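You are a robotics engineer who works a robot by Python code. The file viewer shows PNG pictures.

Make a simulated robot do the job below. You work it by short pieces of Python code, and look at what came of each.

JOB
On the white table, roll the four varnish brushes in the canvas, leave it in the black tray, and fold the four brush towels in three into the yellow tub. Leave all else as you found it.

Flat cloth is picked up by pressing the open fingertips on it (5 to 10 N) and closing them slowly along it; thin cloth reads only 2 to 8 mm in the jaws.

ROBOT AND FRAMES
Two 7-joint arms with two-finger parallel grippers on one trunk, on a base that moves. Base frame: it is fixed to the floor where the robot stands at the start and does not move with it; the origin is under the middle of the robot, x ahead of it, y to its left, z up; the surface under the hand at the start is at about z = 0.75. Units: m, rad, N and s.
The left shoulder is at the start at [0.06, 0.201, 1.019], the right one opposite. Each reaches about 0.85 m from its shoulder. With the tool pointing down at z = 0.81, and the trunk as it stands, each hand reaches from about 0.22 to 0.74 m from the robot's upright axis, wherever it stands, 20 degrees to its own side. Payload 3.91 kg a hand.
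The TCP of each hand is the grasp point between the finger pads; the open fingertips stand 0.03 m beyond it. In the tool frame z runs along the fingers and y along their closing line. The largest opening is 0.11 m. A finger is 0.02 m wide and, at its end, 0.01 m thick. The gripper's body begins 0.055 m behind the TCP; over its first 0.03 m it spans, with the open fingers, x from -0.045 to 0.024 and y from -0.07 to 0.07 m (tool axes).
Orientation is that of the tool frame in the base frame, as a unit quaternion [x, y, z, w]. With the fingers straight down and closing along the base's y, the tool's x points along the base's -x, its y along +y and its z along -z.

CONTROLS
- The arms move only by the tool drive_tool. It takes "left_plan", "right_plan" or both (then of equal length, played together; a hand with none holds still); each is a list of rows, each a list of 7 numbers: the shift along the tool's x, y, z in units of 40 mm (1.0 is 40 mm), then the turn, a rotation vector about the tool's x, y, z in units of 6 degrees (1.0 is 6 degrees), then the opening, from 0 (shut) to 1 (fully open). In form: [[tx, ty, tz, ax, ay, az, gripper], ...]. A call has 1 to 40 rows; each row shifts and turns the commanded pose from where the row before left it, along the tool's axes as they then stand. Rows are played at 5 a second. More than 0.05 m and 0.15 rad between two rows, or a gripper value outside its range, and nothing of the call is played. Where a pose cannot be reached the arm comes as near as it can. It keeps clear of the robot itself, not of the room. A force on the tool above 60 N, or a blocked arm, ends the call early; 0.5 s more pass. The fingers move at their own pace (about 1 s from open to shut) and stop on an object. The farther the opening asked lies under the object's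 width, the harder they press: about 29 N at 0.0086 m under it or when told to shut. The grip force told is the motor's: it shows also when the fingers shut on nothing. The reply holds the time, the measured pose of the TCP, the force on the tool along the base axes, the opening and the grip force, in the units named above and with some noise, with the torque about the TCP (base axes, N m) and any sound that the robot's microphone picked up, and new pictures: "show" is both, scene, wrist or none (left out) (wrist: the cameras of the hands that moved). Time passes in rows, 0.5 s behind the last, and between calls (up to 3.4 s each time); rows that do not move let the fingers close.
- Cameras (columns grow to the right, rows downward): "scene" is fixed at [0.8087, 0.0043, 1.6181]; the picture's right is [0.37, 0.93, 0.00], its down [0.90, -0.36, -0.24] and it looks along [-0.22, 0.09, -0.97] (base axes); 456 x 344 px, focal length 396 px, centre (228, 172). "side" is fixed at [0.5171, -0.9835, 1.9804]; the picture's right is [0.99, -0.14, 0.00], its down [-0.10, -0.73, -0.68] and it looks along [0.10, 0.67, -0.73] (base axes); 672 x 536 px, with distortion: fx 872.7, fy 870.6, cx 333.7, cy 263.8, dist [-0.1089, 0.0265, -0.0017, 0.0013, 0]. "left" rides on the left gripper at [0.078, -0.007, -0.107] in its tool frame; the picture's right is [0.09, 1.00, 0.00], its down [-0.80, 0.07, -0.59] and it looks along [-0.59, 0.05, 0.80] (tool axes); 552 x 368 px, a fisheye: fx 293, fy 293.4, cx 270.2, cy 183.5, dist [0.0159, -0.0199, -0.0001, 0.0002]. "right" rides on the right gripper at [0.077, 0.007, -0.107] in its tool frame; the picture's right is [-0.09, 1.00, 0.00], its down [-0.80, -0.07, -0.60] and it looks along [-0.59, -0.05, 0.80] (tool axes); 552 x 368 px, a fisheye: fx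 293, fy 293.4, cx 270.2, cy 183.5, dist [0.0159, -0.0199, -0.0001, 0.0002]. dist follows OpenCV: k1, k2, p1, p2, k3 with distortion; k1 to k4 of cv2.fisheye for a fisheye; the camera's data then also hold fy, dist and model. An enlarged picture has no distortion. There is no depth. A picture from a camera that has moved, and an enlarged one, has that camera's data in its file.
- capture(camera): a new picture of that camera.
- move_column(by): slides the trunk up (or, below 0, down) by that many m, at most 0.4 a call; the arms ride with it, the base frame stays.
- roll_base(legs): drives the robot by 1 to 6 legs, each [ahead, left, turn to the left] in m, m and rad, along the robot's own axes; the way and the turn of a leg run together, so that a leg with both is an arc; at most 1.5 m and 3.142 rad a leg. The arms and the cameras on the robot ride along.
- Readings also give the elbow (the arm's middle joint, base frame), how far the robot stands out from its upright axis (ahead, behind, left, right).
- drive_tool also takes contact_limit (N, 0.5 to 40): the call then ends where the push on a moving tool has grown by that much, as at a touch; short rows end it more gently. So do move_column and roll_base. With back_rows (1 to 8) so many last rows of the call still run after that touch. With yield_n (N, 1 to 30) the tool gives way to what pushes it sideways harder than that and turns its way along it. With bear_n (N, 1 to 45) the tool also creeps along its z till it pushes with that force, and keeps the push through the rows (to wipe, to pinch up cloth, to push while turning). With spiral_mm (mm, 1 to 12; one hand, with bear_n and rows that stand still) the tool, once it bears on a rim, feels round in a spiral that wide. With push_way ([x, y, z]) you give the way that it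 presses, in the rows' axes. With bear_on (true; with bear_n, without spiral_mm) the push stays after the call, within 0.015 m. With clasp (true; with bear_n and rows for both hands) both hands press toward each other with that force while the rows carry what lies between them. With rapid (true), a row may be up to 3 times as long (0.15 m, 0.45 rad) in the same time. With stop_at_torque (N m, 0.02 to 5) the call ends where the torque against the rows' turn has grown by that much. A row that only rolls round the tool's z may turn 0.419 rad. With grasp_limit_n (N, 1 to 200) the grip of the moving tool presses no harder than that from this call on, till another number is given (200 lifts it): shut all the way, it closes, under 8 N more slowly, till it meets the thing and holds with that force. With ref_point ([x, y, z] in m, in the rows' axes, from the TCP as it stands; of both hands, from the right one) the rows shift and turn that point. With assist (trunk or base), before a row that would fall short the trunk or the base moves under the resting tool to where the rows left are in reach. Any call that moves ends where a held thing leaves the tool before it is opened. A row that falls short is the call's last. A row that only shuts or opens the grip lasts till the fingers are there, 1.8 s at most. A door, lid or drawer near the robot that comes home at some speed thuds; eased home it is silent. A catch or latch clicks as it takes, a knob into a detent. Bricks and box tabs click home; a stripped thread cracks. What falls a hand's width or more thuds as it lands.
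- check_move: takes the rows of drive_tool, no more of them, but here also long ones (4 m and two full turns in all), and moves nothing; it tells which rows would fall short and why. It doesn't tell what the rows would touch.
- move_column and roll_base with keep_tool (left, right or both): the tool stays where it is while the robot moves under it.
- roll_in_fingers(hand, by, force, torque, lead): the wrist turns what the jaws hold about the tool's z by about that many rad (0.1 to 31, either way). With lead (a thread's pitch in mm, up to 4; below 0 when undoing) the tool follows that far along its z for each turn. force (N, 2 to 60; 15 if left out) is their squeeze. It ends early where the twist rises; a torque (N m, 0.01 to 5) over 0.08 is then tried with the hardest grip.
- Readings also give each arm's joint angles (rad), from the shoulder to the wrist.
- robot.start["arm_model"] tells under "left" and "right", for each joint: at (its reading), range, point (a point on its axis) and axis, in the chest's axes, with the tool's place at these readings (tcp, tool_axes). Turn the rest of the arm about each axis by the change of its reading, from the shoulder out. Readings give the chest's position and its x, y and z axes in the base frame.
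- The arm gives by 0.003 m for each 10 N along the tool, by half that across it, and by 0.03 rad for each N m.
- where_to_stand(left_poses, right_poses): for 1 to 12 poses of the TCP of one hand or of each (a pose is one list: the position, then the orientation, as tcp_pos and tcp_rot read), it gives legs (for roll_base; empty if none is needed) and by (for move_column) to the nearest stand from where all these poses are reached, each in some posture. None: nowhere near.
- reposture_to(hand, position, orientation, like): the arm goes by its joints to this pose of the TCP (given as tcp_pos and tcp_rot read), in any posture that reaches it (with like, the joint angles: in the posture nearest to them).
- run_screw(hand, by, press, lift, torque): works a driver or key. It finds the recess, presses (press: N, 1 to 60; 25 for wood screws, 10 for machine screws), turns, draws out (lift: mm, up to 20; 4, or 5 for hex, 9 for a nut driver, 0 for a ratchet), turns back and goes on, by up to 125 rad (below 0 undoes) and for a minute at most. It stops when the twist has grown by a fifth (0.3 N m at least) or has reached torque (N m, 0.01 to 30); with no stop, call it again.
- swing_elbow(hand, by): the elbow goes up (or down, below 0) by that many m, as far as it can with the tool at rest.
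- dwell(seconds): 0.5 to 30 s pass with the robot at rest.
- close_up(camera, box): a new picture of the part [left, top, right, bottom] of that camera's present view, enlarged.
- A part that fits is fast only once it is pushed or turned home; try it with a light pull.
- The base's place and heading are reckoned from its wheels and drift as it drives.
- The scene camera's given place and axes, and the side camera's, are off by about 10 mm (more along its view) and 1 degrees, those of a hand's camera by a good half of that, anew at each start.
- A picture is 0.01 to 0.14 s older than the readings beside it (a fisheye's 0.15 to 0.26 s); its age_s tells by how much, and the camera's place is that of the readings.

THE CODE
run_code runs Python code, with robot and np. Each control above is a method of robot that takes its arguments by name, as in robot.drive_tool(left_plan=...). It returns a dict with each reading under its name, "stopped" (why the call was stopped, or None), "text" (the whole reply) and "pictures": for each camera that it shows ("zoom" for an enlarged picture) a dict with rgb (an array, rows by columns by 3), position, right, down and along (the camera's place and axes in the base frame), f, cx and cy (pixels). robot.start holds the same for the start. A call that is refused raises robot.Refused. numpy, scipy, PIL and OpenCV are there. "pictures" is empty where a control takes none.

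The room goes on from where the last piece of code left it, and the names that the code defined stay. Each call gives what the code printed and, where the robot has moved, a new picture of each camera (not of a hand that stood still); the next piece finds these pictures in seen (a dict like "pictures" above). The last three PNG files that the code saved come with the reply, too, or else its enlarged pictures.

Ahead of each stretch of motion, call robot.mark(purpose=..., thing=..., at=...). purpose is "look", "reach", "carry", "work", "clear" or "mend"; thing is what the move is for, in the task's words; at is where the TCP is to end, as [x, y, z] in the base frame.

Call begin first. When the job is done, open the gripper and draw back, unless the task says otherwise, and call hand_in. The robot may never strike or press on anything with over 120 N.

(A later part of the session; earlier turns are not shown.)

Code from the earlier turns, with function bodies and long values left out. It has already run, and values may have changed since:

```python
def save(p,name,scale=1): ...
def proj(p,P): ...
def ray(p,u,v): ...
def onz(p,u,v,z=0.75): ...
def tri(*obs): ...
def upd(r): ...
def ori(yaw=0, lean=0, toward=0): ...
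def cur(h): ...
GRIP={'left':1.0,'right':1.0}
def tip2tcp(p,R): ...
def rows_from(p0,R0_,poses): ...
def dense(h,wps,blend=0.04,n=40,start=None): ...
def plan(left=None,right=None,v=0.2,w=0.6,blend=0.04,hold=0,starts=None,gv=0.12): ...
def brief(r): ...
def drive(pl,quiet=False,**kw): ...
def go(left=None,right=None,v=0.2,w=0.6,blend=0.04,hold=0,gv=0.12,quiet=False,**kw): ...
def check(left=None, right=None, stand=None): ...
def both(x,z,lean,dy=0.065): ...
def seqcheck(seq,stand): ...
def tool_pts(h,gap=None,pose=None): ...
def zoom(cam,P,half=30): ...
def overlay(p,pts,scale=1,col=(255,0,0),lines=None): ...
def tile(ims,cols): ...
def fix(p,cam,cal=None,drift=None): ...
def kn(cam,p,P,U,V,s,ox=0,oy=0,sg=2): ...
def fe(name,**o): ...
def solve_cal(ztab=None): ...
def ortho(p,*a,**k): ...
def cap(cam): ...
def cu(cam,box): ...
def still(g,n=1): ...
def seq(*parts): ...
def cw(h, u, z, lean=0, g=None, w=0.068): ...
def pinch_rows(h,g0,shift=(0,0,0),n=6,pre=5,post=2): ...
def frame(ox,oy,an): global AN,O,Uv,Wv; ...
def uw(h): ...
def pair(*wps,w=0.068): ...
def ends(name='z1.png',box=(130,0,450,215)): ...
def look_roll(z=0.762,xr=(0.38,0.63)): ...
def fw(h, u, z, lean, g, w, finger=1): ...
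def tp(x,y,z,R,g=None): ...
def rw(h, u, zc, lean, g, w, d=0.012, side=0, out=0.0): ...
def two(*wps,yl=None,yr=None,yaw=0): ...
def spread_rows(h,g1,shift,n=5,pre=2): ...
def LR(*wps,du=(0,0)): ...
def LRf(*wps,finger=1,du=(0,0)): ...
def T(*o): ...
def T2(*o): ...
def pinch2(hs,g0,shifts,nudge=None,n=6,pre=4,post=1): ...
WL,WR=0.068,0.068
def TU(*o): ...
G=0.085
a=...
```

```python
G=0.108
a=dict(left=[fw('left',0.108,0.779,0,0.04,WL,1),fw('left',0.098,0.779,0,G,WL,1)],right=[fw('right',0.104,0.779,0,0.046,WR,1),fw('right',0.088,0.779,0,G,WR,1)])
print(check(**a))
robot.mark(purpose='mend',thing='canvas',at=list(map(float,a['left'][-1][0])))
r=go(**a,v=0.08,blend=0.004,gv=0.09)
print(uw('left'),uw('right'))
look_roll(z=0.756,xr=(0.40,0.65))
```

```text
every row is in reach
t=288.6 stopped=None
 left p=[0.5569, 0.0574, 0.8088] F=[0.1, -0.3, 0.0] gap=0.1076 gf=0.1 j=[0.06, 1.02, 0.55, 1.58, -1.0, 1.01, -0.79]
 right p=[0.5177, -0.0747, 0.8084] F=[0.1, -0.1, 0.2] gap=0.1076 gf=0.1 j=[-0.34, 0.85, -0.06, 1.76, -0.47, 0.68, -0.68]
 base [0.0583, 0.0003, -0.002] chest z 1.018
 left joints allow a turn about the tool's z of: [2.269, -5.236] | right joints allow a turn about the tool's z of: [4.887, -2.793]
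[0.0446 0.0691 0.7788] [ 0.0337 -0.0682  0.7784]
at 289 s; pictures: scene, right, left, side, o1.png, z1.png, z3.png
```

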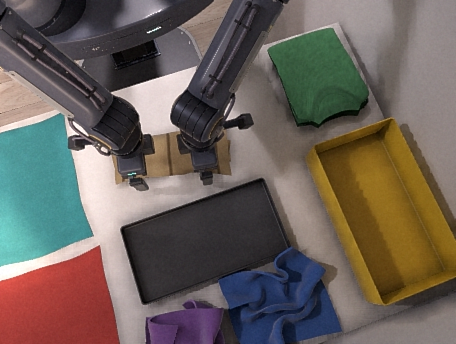

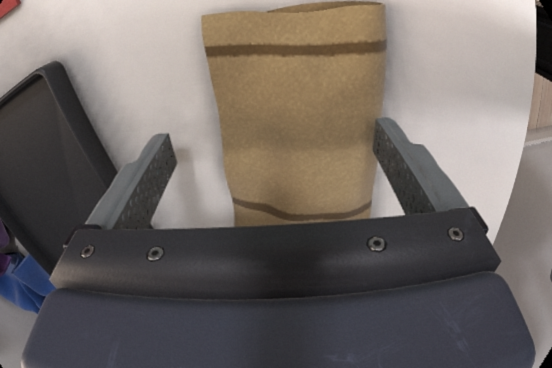

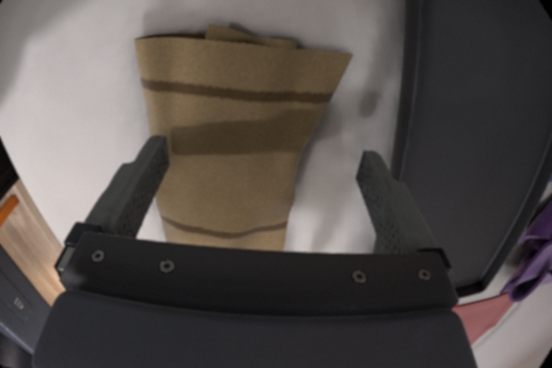

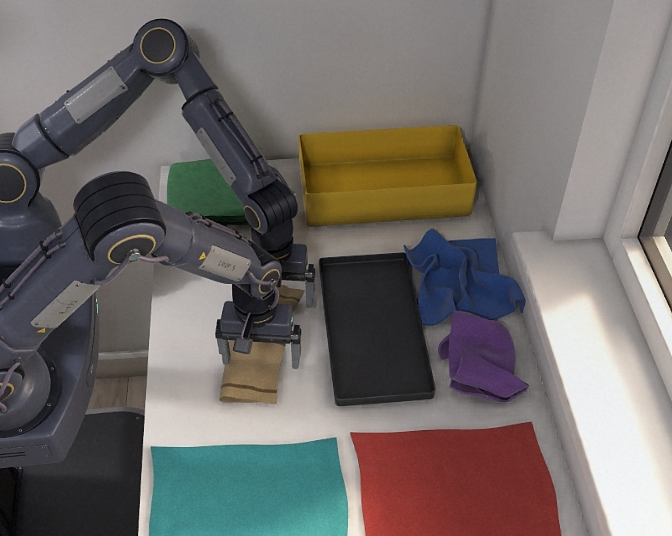

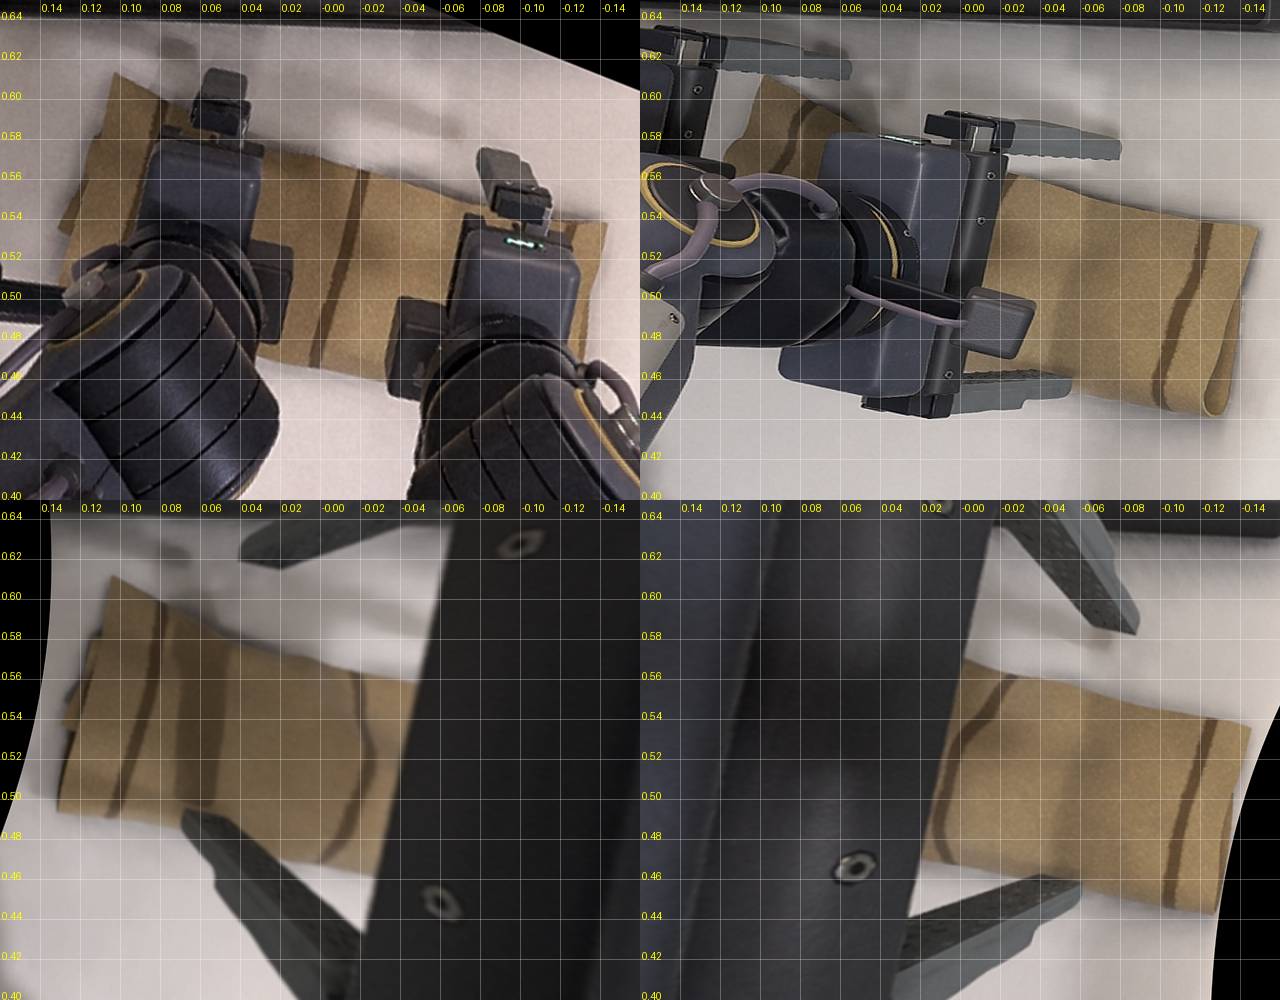

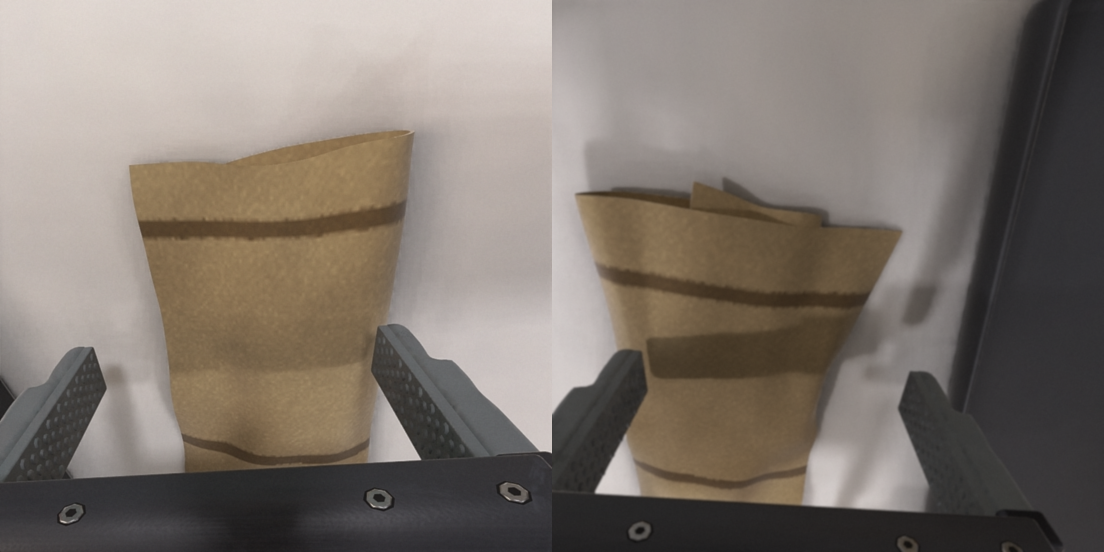

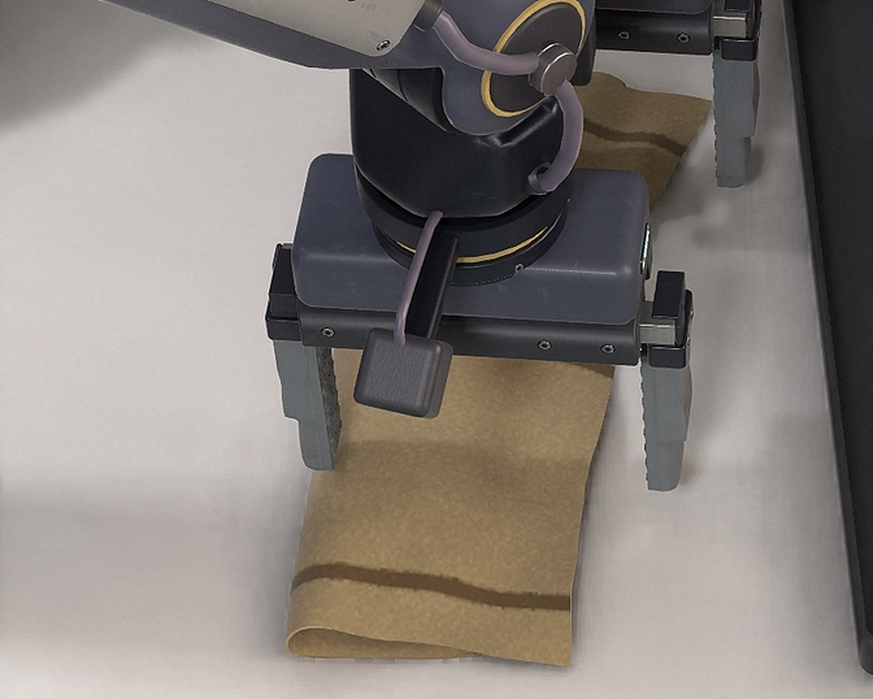

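```python
prof=[(0.082,0.765),(0.079,0.7514),(0.069,0.7524),(0.060,0.764),(0.050,0.7695),(0.030,0.773),(0.0,0.773)]
a=dict(left=[fw('left',u,z,0,G,WL,1) for u,z in prof],right=[fw('right',u-0.009,z+(0.0008 if z<0.755 else 0),0,G,WR,1) for u,z in prof])
print(check(**a))
robot.mark(purpose='mend',thing='canvas',at=list(map(float,a['left'][-1][0])))
r=go(**a,v=[0.06,0.04,0.03,0.03,0.04,0.05,0.05],blend=[0.004,0.001,0.002,0.002,0.002,0.002])
print(uw('left'),uw('right'))
look_roll(z=0.765,xr=(0.36,0.61))
```

```text
every row is in reach
t=291.9 stopped=None
 left p=[0.4593, 0.0762, 0.8026] F=[0.0, -0.2, 0.0] gap=0.1076 gf=0.1 j=[0.08, 0.87, 0.51, 1.97, -1.08, 0.84, -0.56]
 right p=[0.4228, -0.0539, 0.8025] F=[0.0, -0.1, 0.3] gap=0.1076 gf=0.0 j=[-0.52, 0.79, -0.12, 2.06, -0.51, 0.49, -0.46]
 base [0.0583, 0.0003, -0.002] chest z 1.018
 left joints allow a turn about the tool's z of: [2.618, -5.236] | right joints allow a turn about the tool's z of: [4.887, -3.142]
[-0.0548  0.0672  0.7726] [-0.0635 -0.0676  0.7725]
at 292 s; pictures: scene, right, left, side, o1.png, z1.png, z3.png
```

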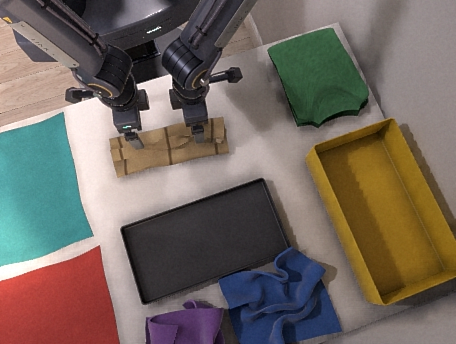

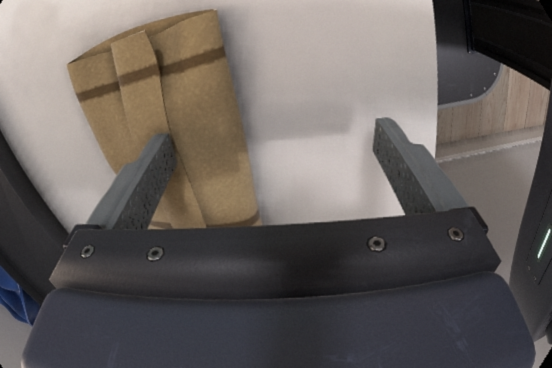

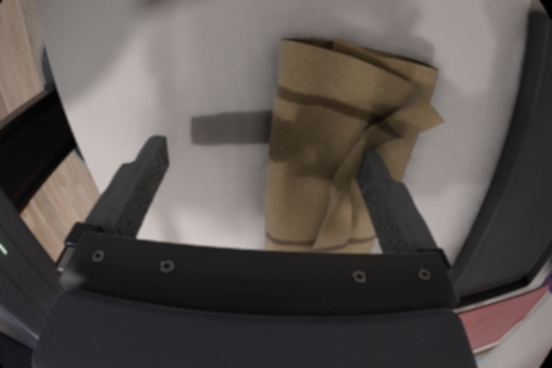

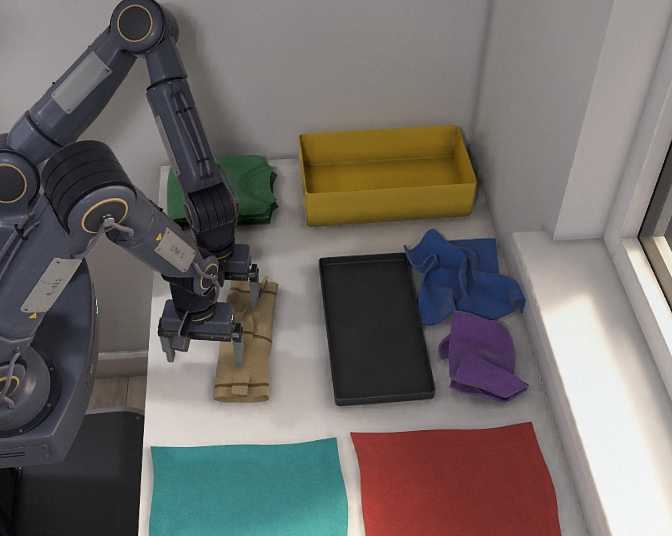

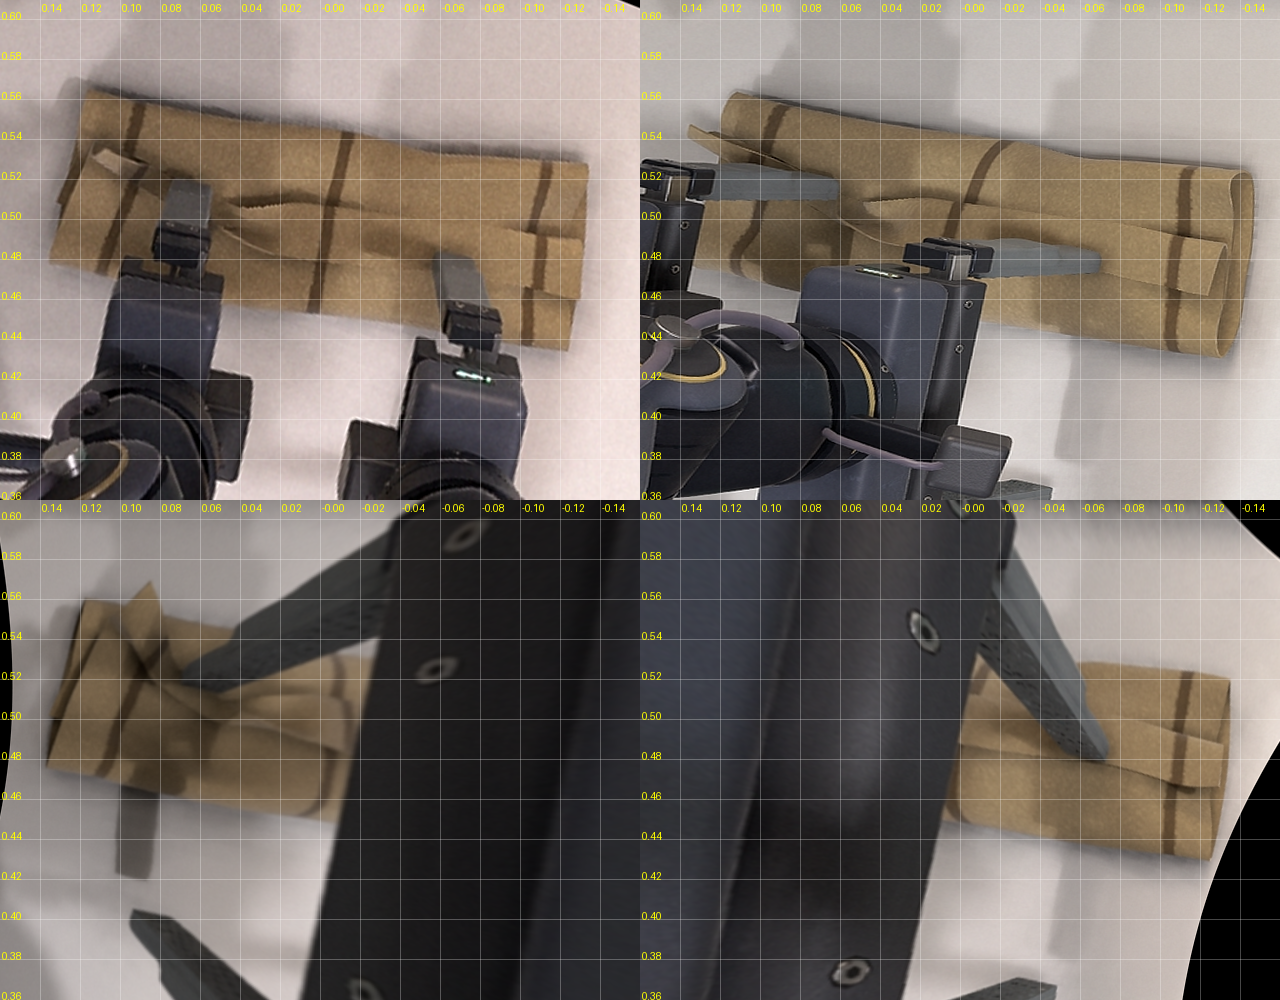

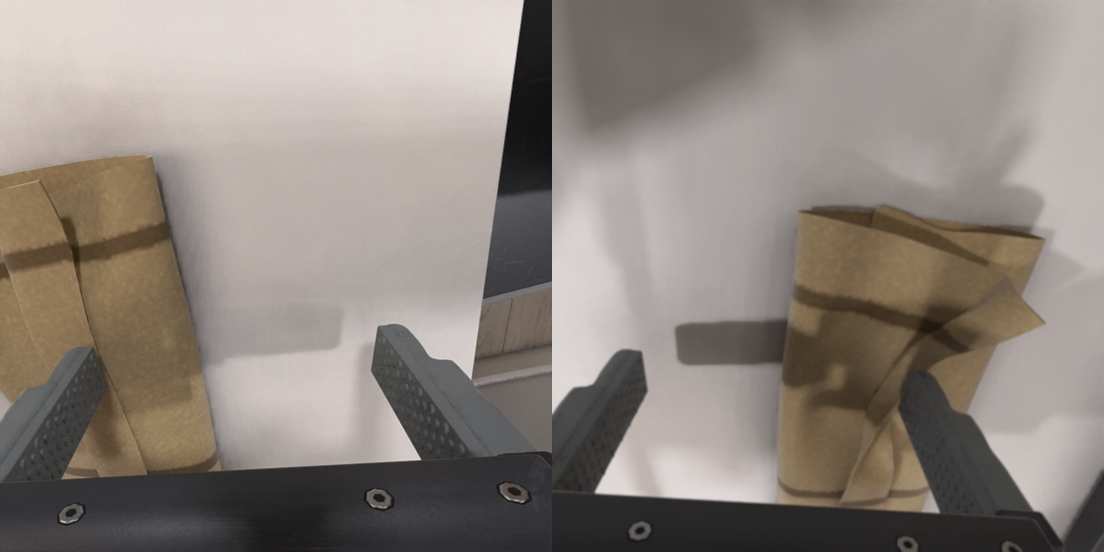

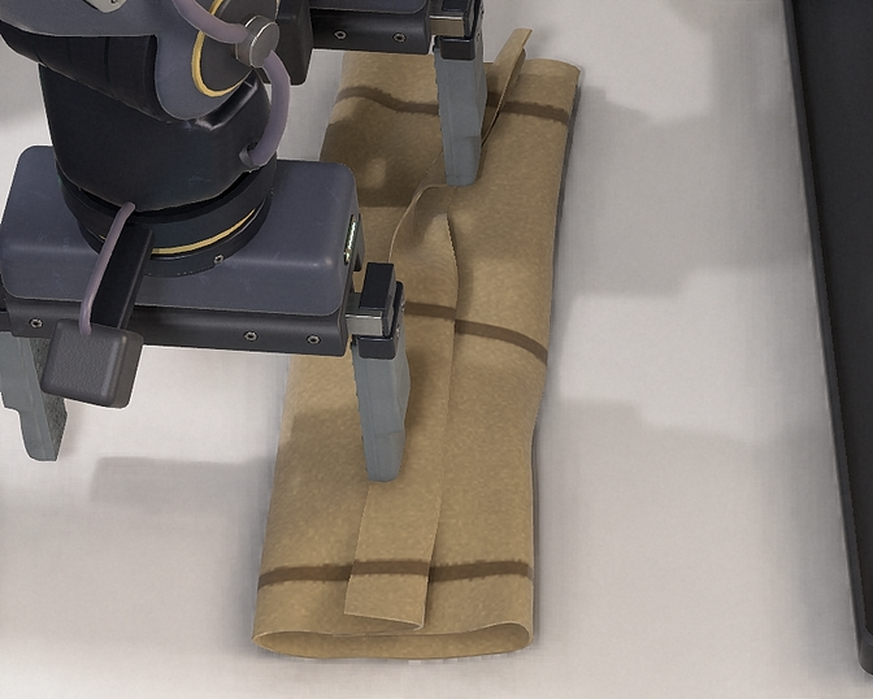

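```python
zl=cu('left',[270,40,460,260]);zs=cu('scene',[130,105,235,180]);zd=cu('side',[205,275,290,350])
save(zl,'a.png',1.5);save(zs,'b.png',2);save(zd,'c.png',1.5)
```

```text
at 292 s; pictures: a.png, b.png, c.png
```

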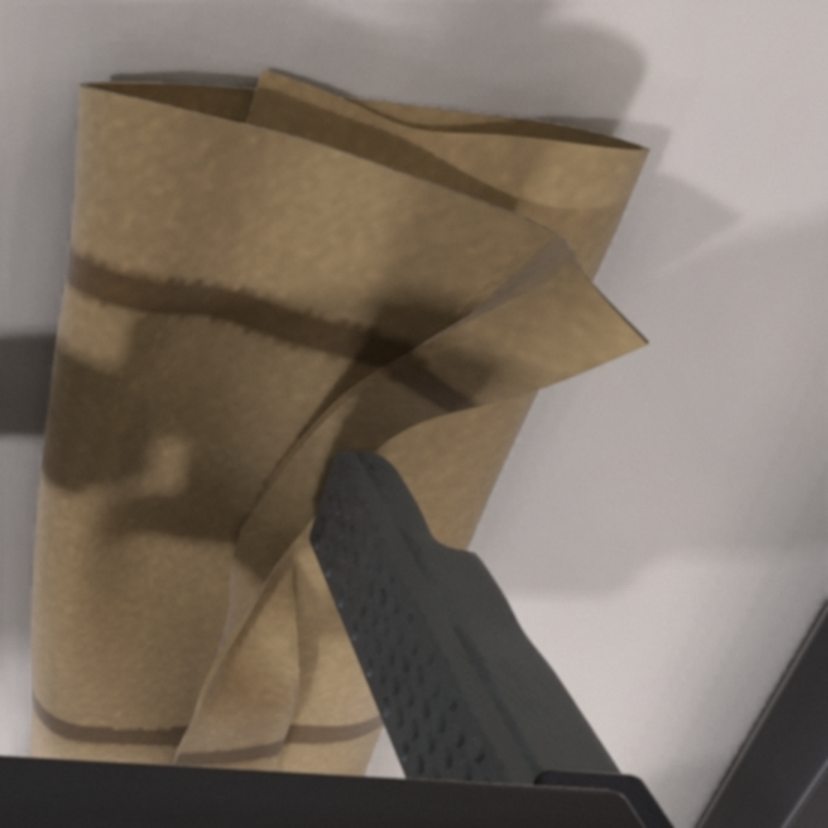

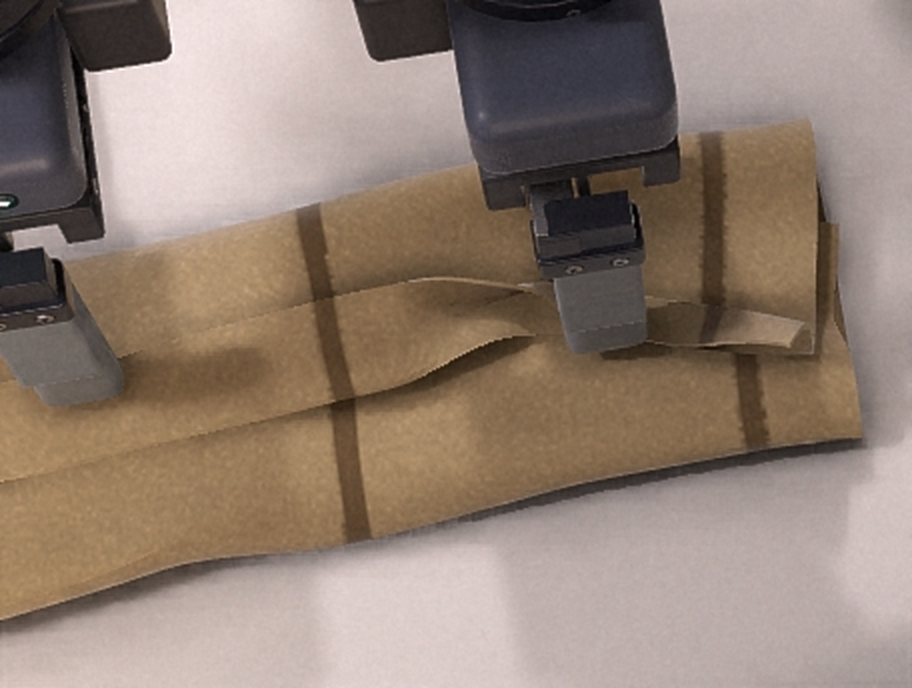

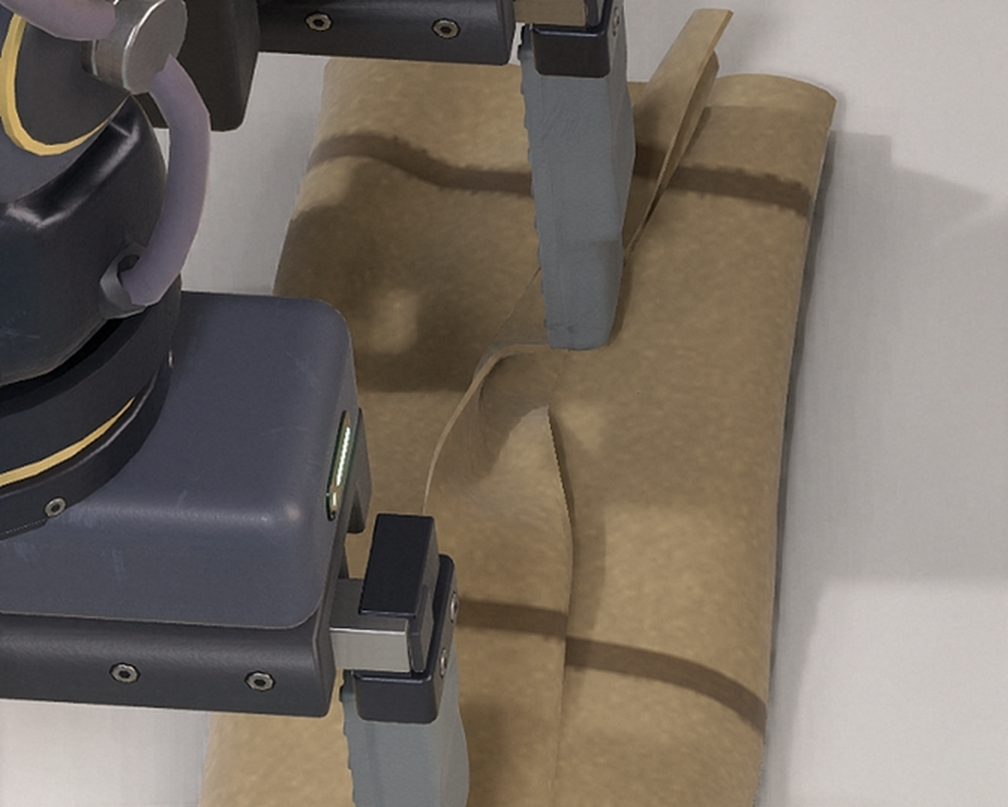

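```python
a=dict(left=[fw('left',0.004,0.792,0,0.10,WL,1),cw('left',0.003,0.795,0,0.044,WL)],right=[fw('right',-0.004,0.788,0,0.10,WR,1),cw('right',0.002,0.788,0,0.044,WR)])
robot.mark(purpose='mend',thing='canvas',at=list(map(float,a['left'][-1][0])))
r=go(**a,v=0.1,blend=0.006,gv=0.09)
print(uw('left'),uw('right'))
look_roll(z=0.772,xr=(0.38,0.60))
```

```text
t=293.9 stopped=None
 left p=[0.5162, 0.0649, 0.8247] F=[-0.1, 0.1, -0.1] gap=0.0444 gf=0.1 j=[0.07, 0.92, 0.55, 1.74, -0.98, 0.98, -0.72]
 right p=[0.4867, -0.0678, 0.818] F=[-0.1, 0.2, 0.2] gap=0.0640 gf=0.0 j=[-0.39, 0.8, -0.07, 1.86, -0.48, 0.66, -0.62]
 base [0.0583, 0.0003, -0.002] chest z 1.018
 left joints allow a turn about the tool's z of: [2.443, -5.236] | right joints allow a turn about the tool's z of: [4.887, -2.793]
[0.003  0.0681 0.7947] [ 0.0019 -0.068   0.788 ]
at 294 s; pictures: scene, right, left, side, o1.png, z1.png, z3.png
```

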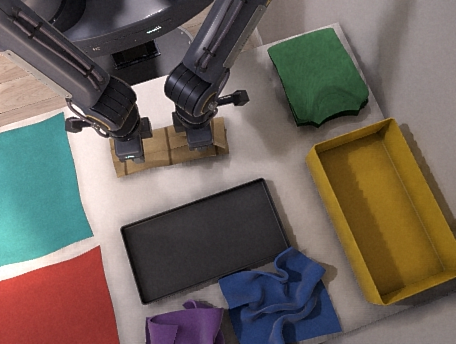

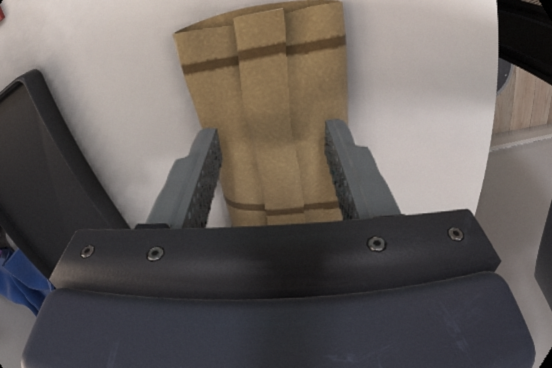

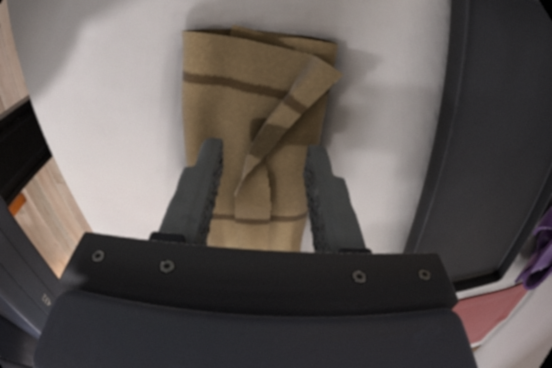

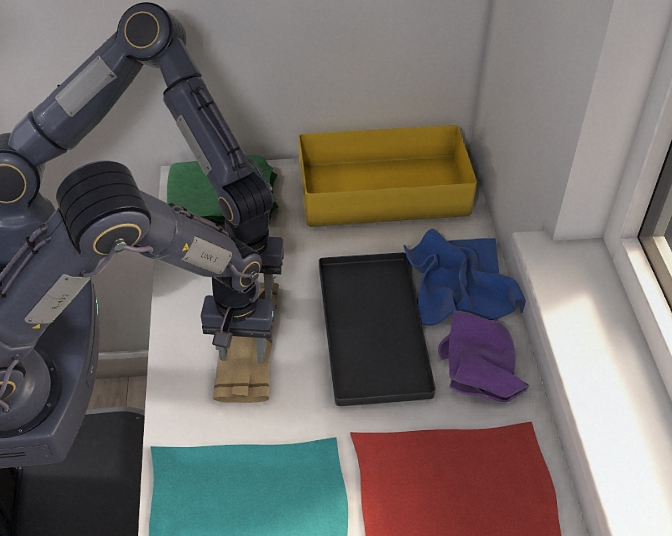

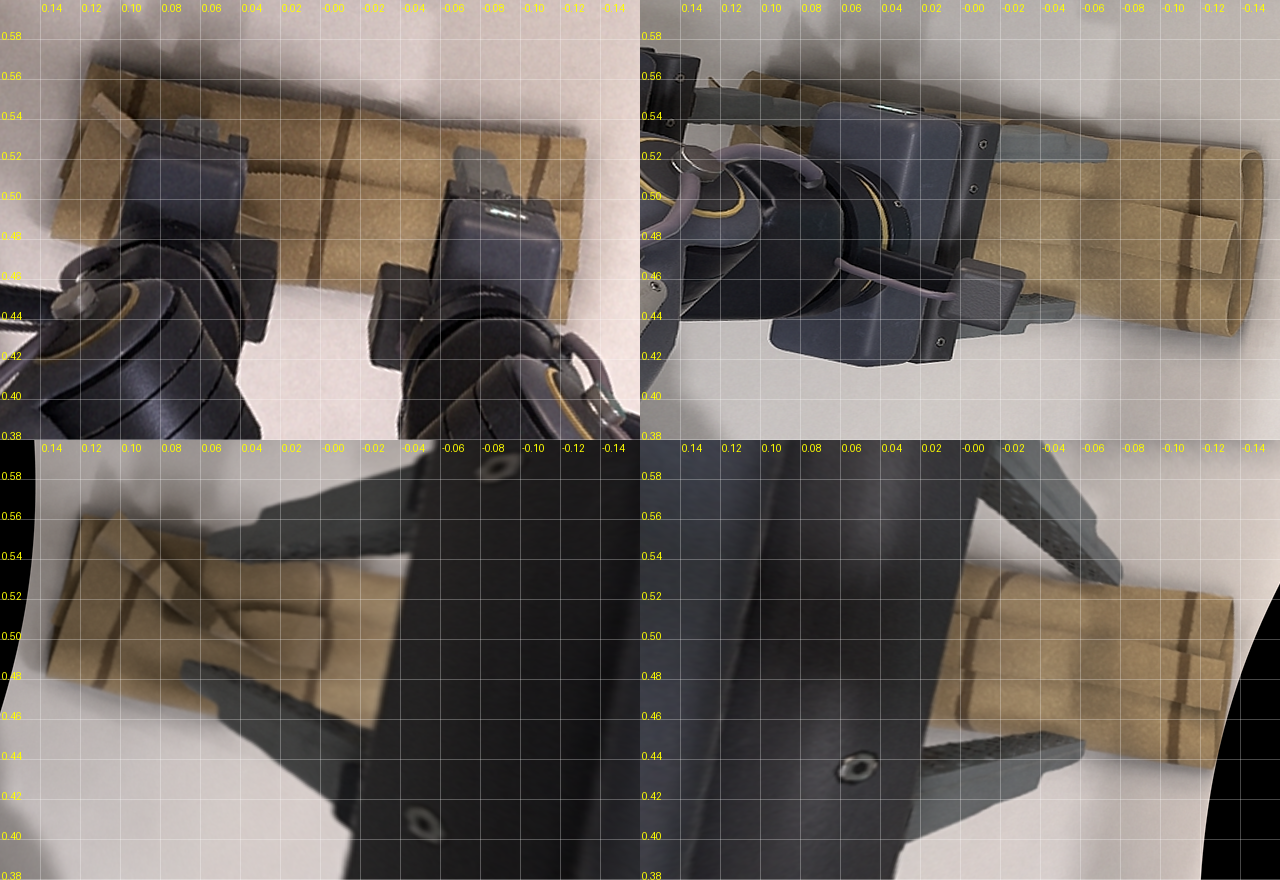

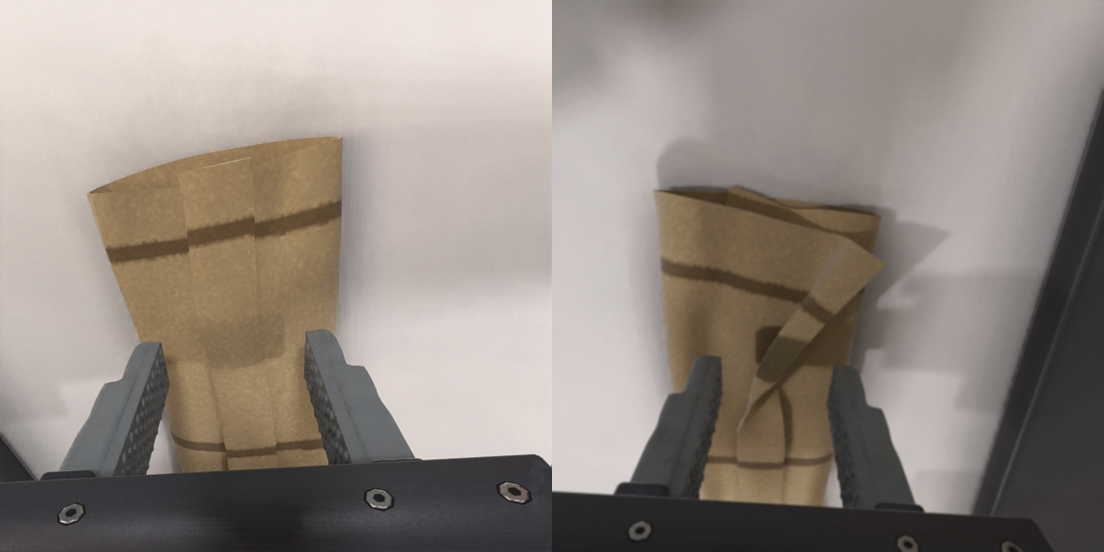

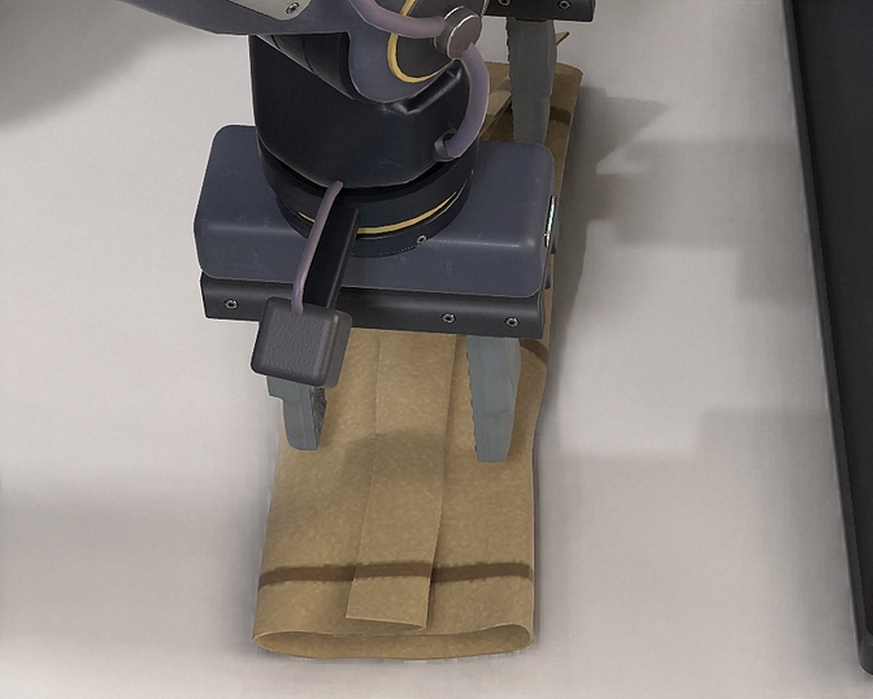

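```python
a=dict(left=[cw('left',0.007,0.773,0,0.042,WL),cw('left',0.007,0.7725,0,0.030,WL),cw('left',0.007,0.7725,0,0.0,WL)],
       right=[cw('right',0.003,0.7670,0,0.040,WR),cw('right',0.003,0.7697,0,0.027,WR),cw('right',0.003,0.7700,0,0.0,WR)])
robot.mark(purpose='mend',thing='canvas',at=list(map(float,a['left'][-1][0])))
r=go(**a,v=0.04,blend=0.001,gv=0.025,hold=1)
print(uw('left'),uw('right'))
ends();save(cu('side',[170,270,330,410]),'z3.png',1.3)
```

```text
t=299.2 stopped=None
 left p=[0.5201, 0.0647, 0.8031] F=[0.3, 0.0, 0.1] gap=0.0018 gf=28.9 j=[0.07, 0.96, 0.52, 1.74, -1.01, 0.93, -0.71]
 right p=[0.488, -0.0678, 0.8001] F=[-0.1, 0.1, 0.4] gap=0.0110 gf=15.7 j=[-0.38, 0.84, -0.08, 1.86, -0.48, 0.62, -0.61]
 base [0.0583, 0.0003, -0.002] chest z 1.018
 left joints allow a turn about the tool's z of: [2.443, -5.236] | right joints allow a turn about the tool's z of: [4.887, -2.793]
[0.007  0.0685 0.7731] [ 0.003  -0.0676  0.7701]
at 299 s; pictures: scene, right, left, side, z1.png, z3.png
```

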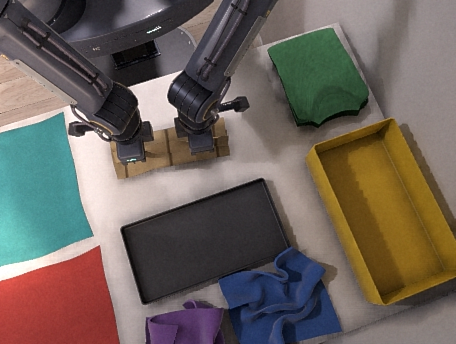

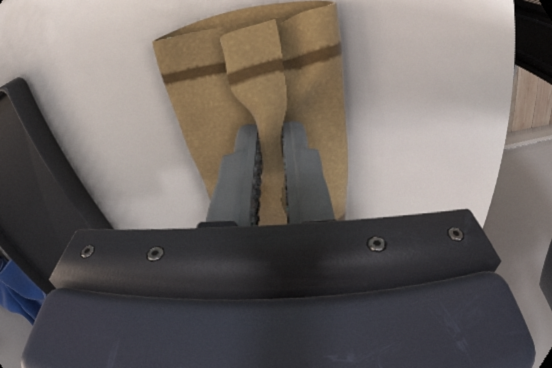

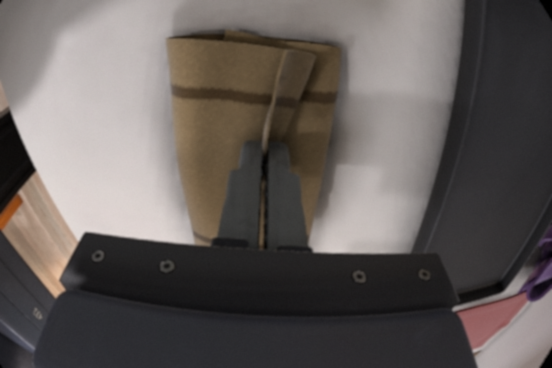

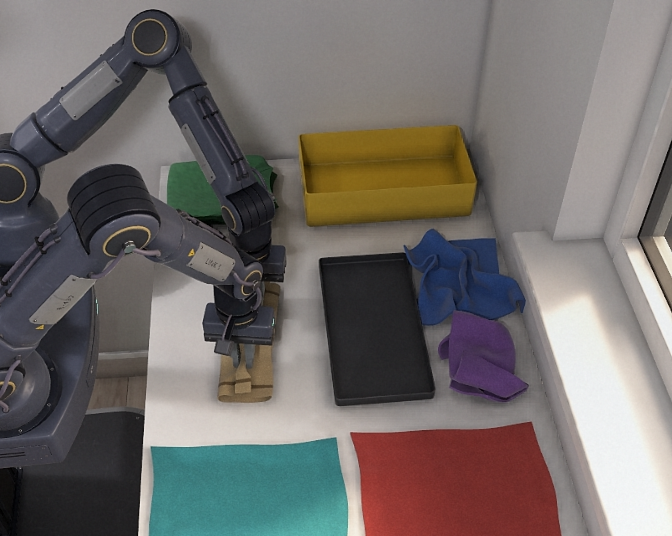

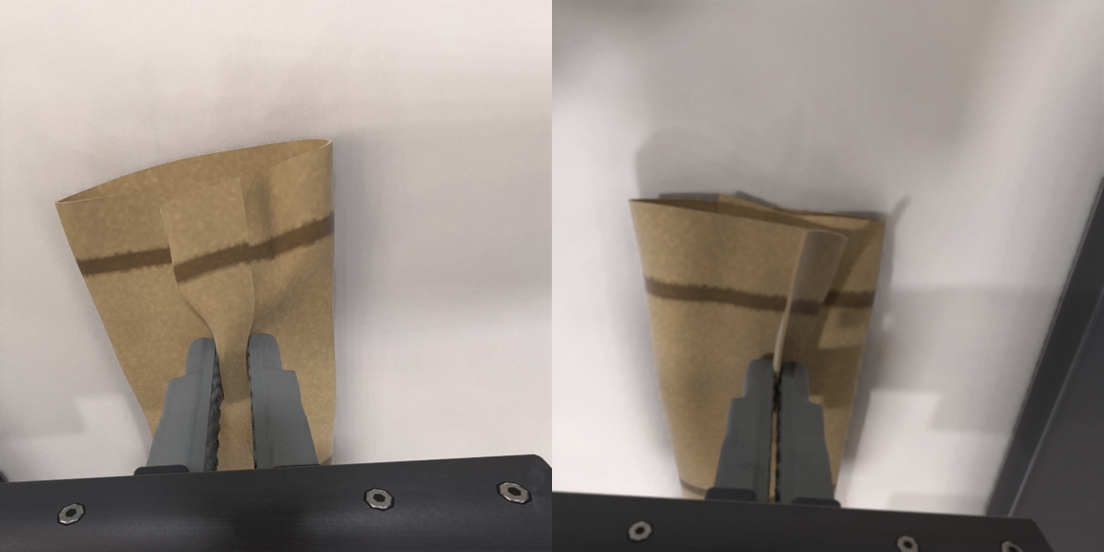

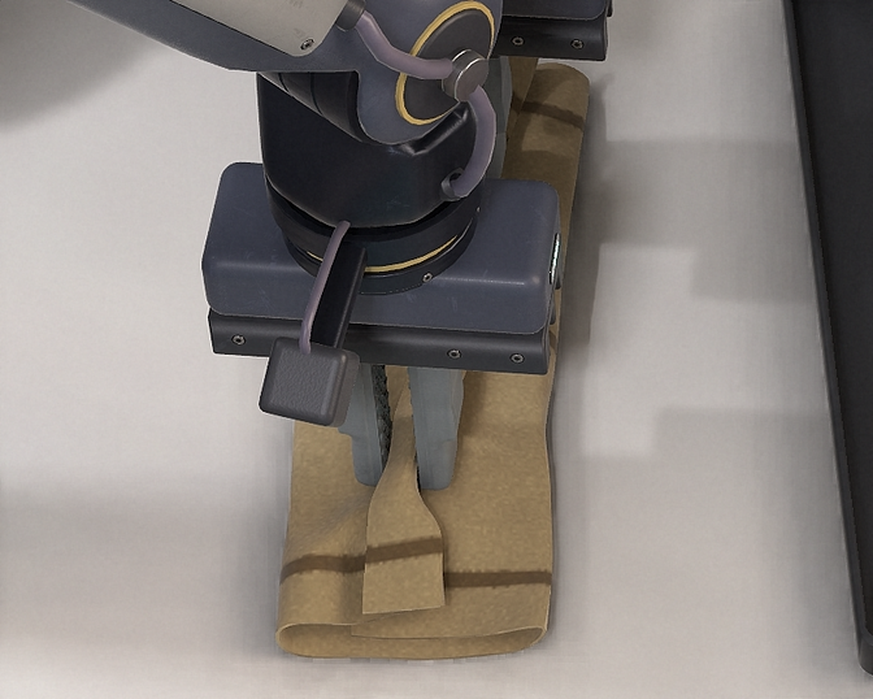

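```python
GRIP['left']=GRIP['right']=0
a=LR((0.0,0.785,0,0),(-0.025,0.803,0,0),du=(0.003,0))
robot.mark(purpose='mend',thing='canvas',at=list(map(float,a['left'][-1][0])))
r=go(**a,v=0.05,blend=0.008)
look_roll(z=0.765,xr=(0.38,0.60))
```

```text
t=300.7 stopped=None
 left p=[0.4919, 0.0695, 0.8328] F=[-0.1, 0.1, -0.1] gap=0.0018 gf=28.9 j=[0.08, 0.86, 0.56, 1.84, -0.98, 0.96, -0.68]
 right p=[0.4611, -0.063, 0.8332] F=[0.0, 0.2, 0.0] gap=0.0110 gf=16.1 j=[-0.43, 0.74, -0.06, 1.94, -0.47, 0.65, -0.57]
 base [0.0583, 0.0003, -0.002] chest z 1.018
 left joints allow a turn about the tool's z of: [2.443, -5.236] | right joints allow a turn about the tool's z of: [4.887, -2.967]
at 301 s; pictures: scene, right, left, side, o1.png, z1.png, z3.png
```

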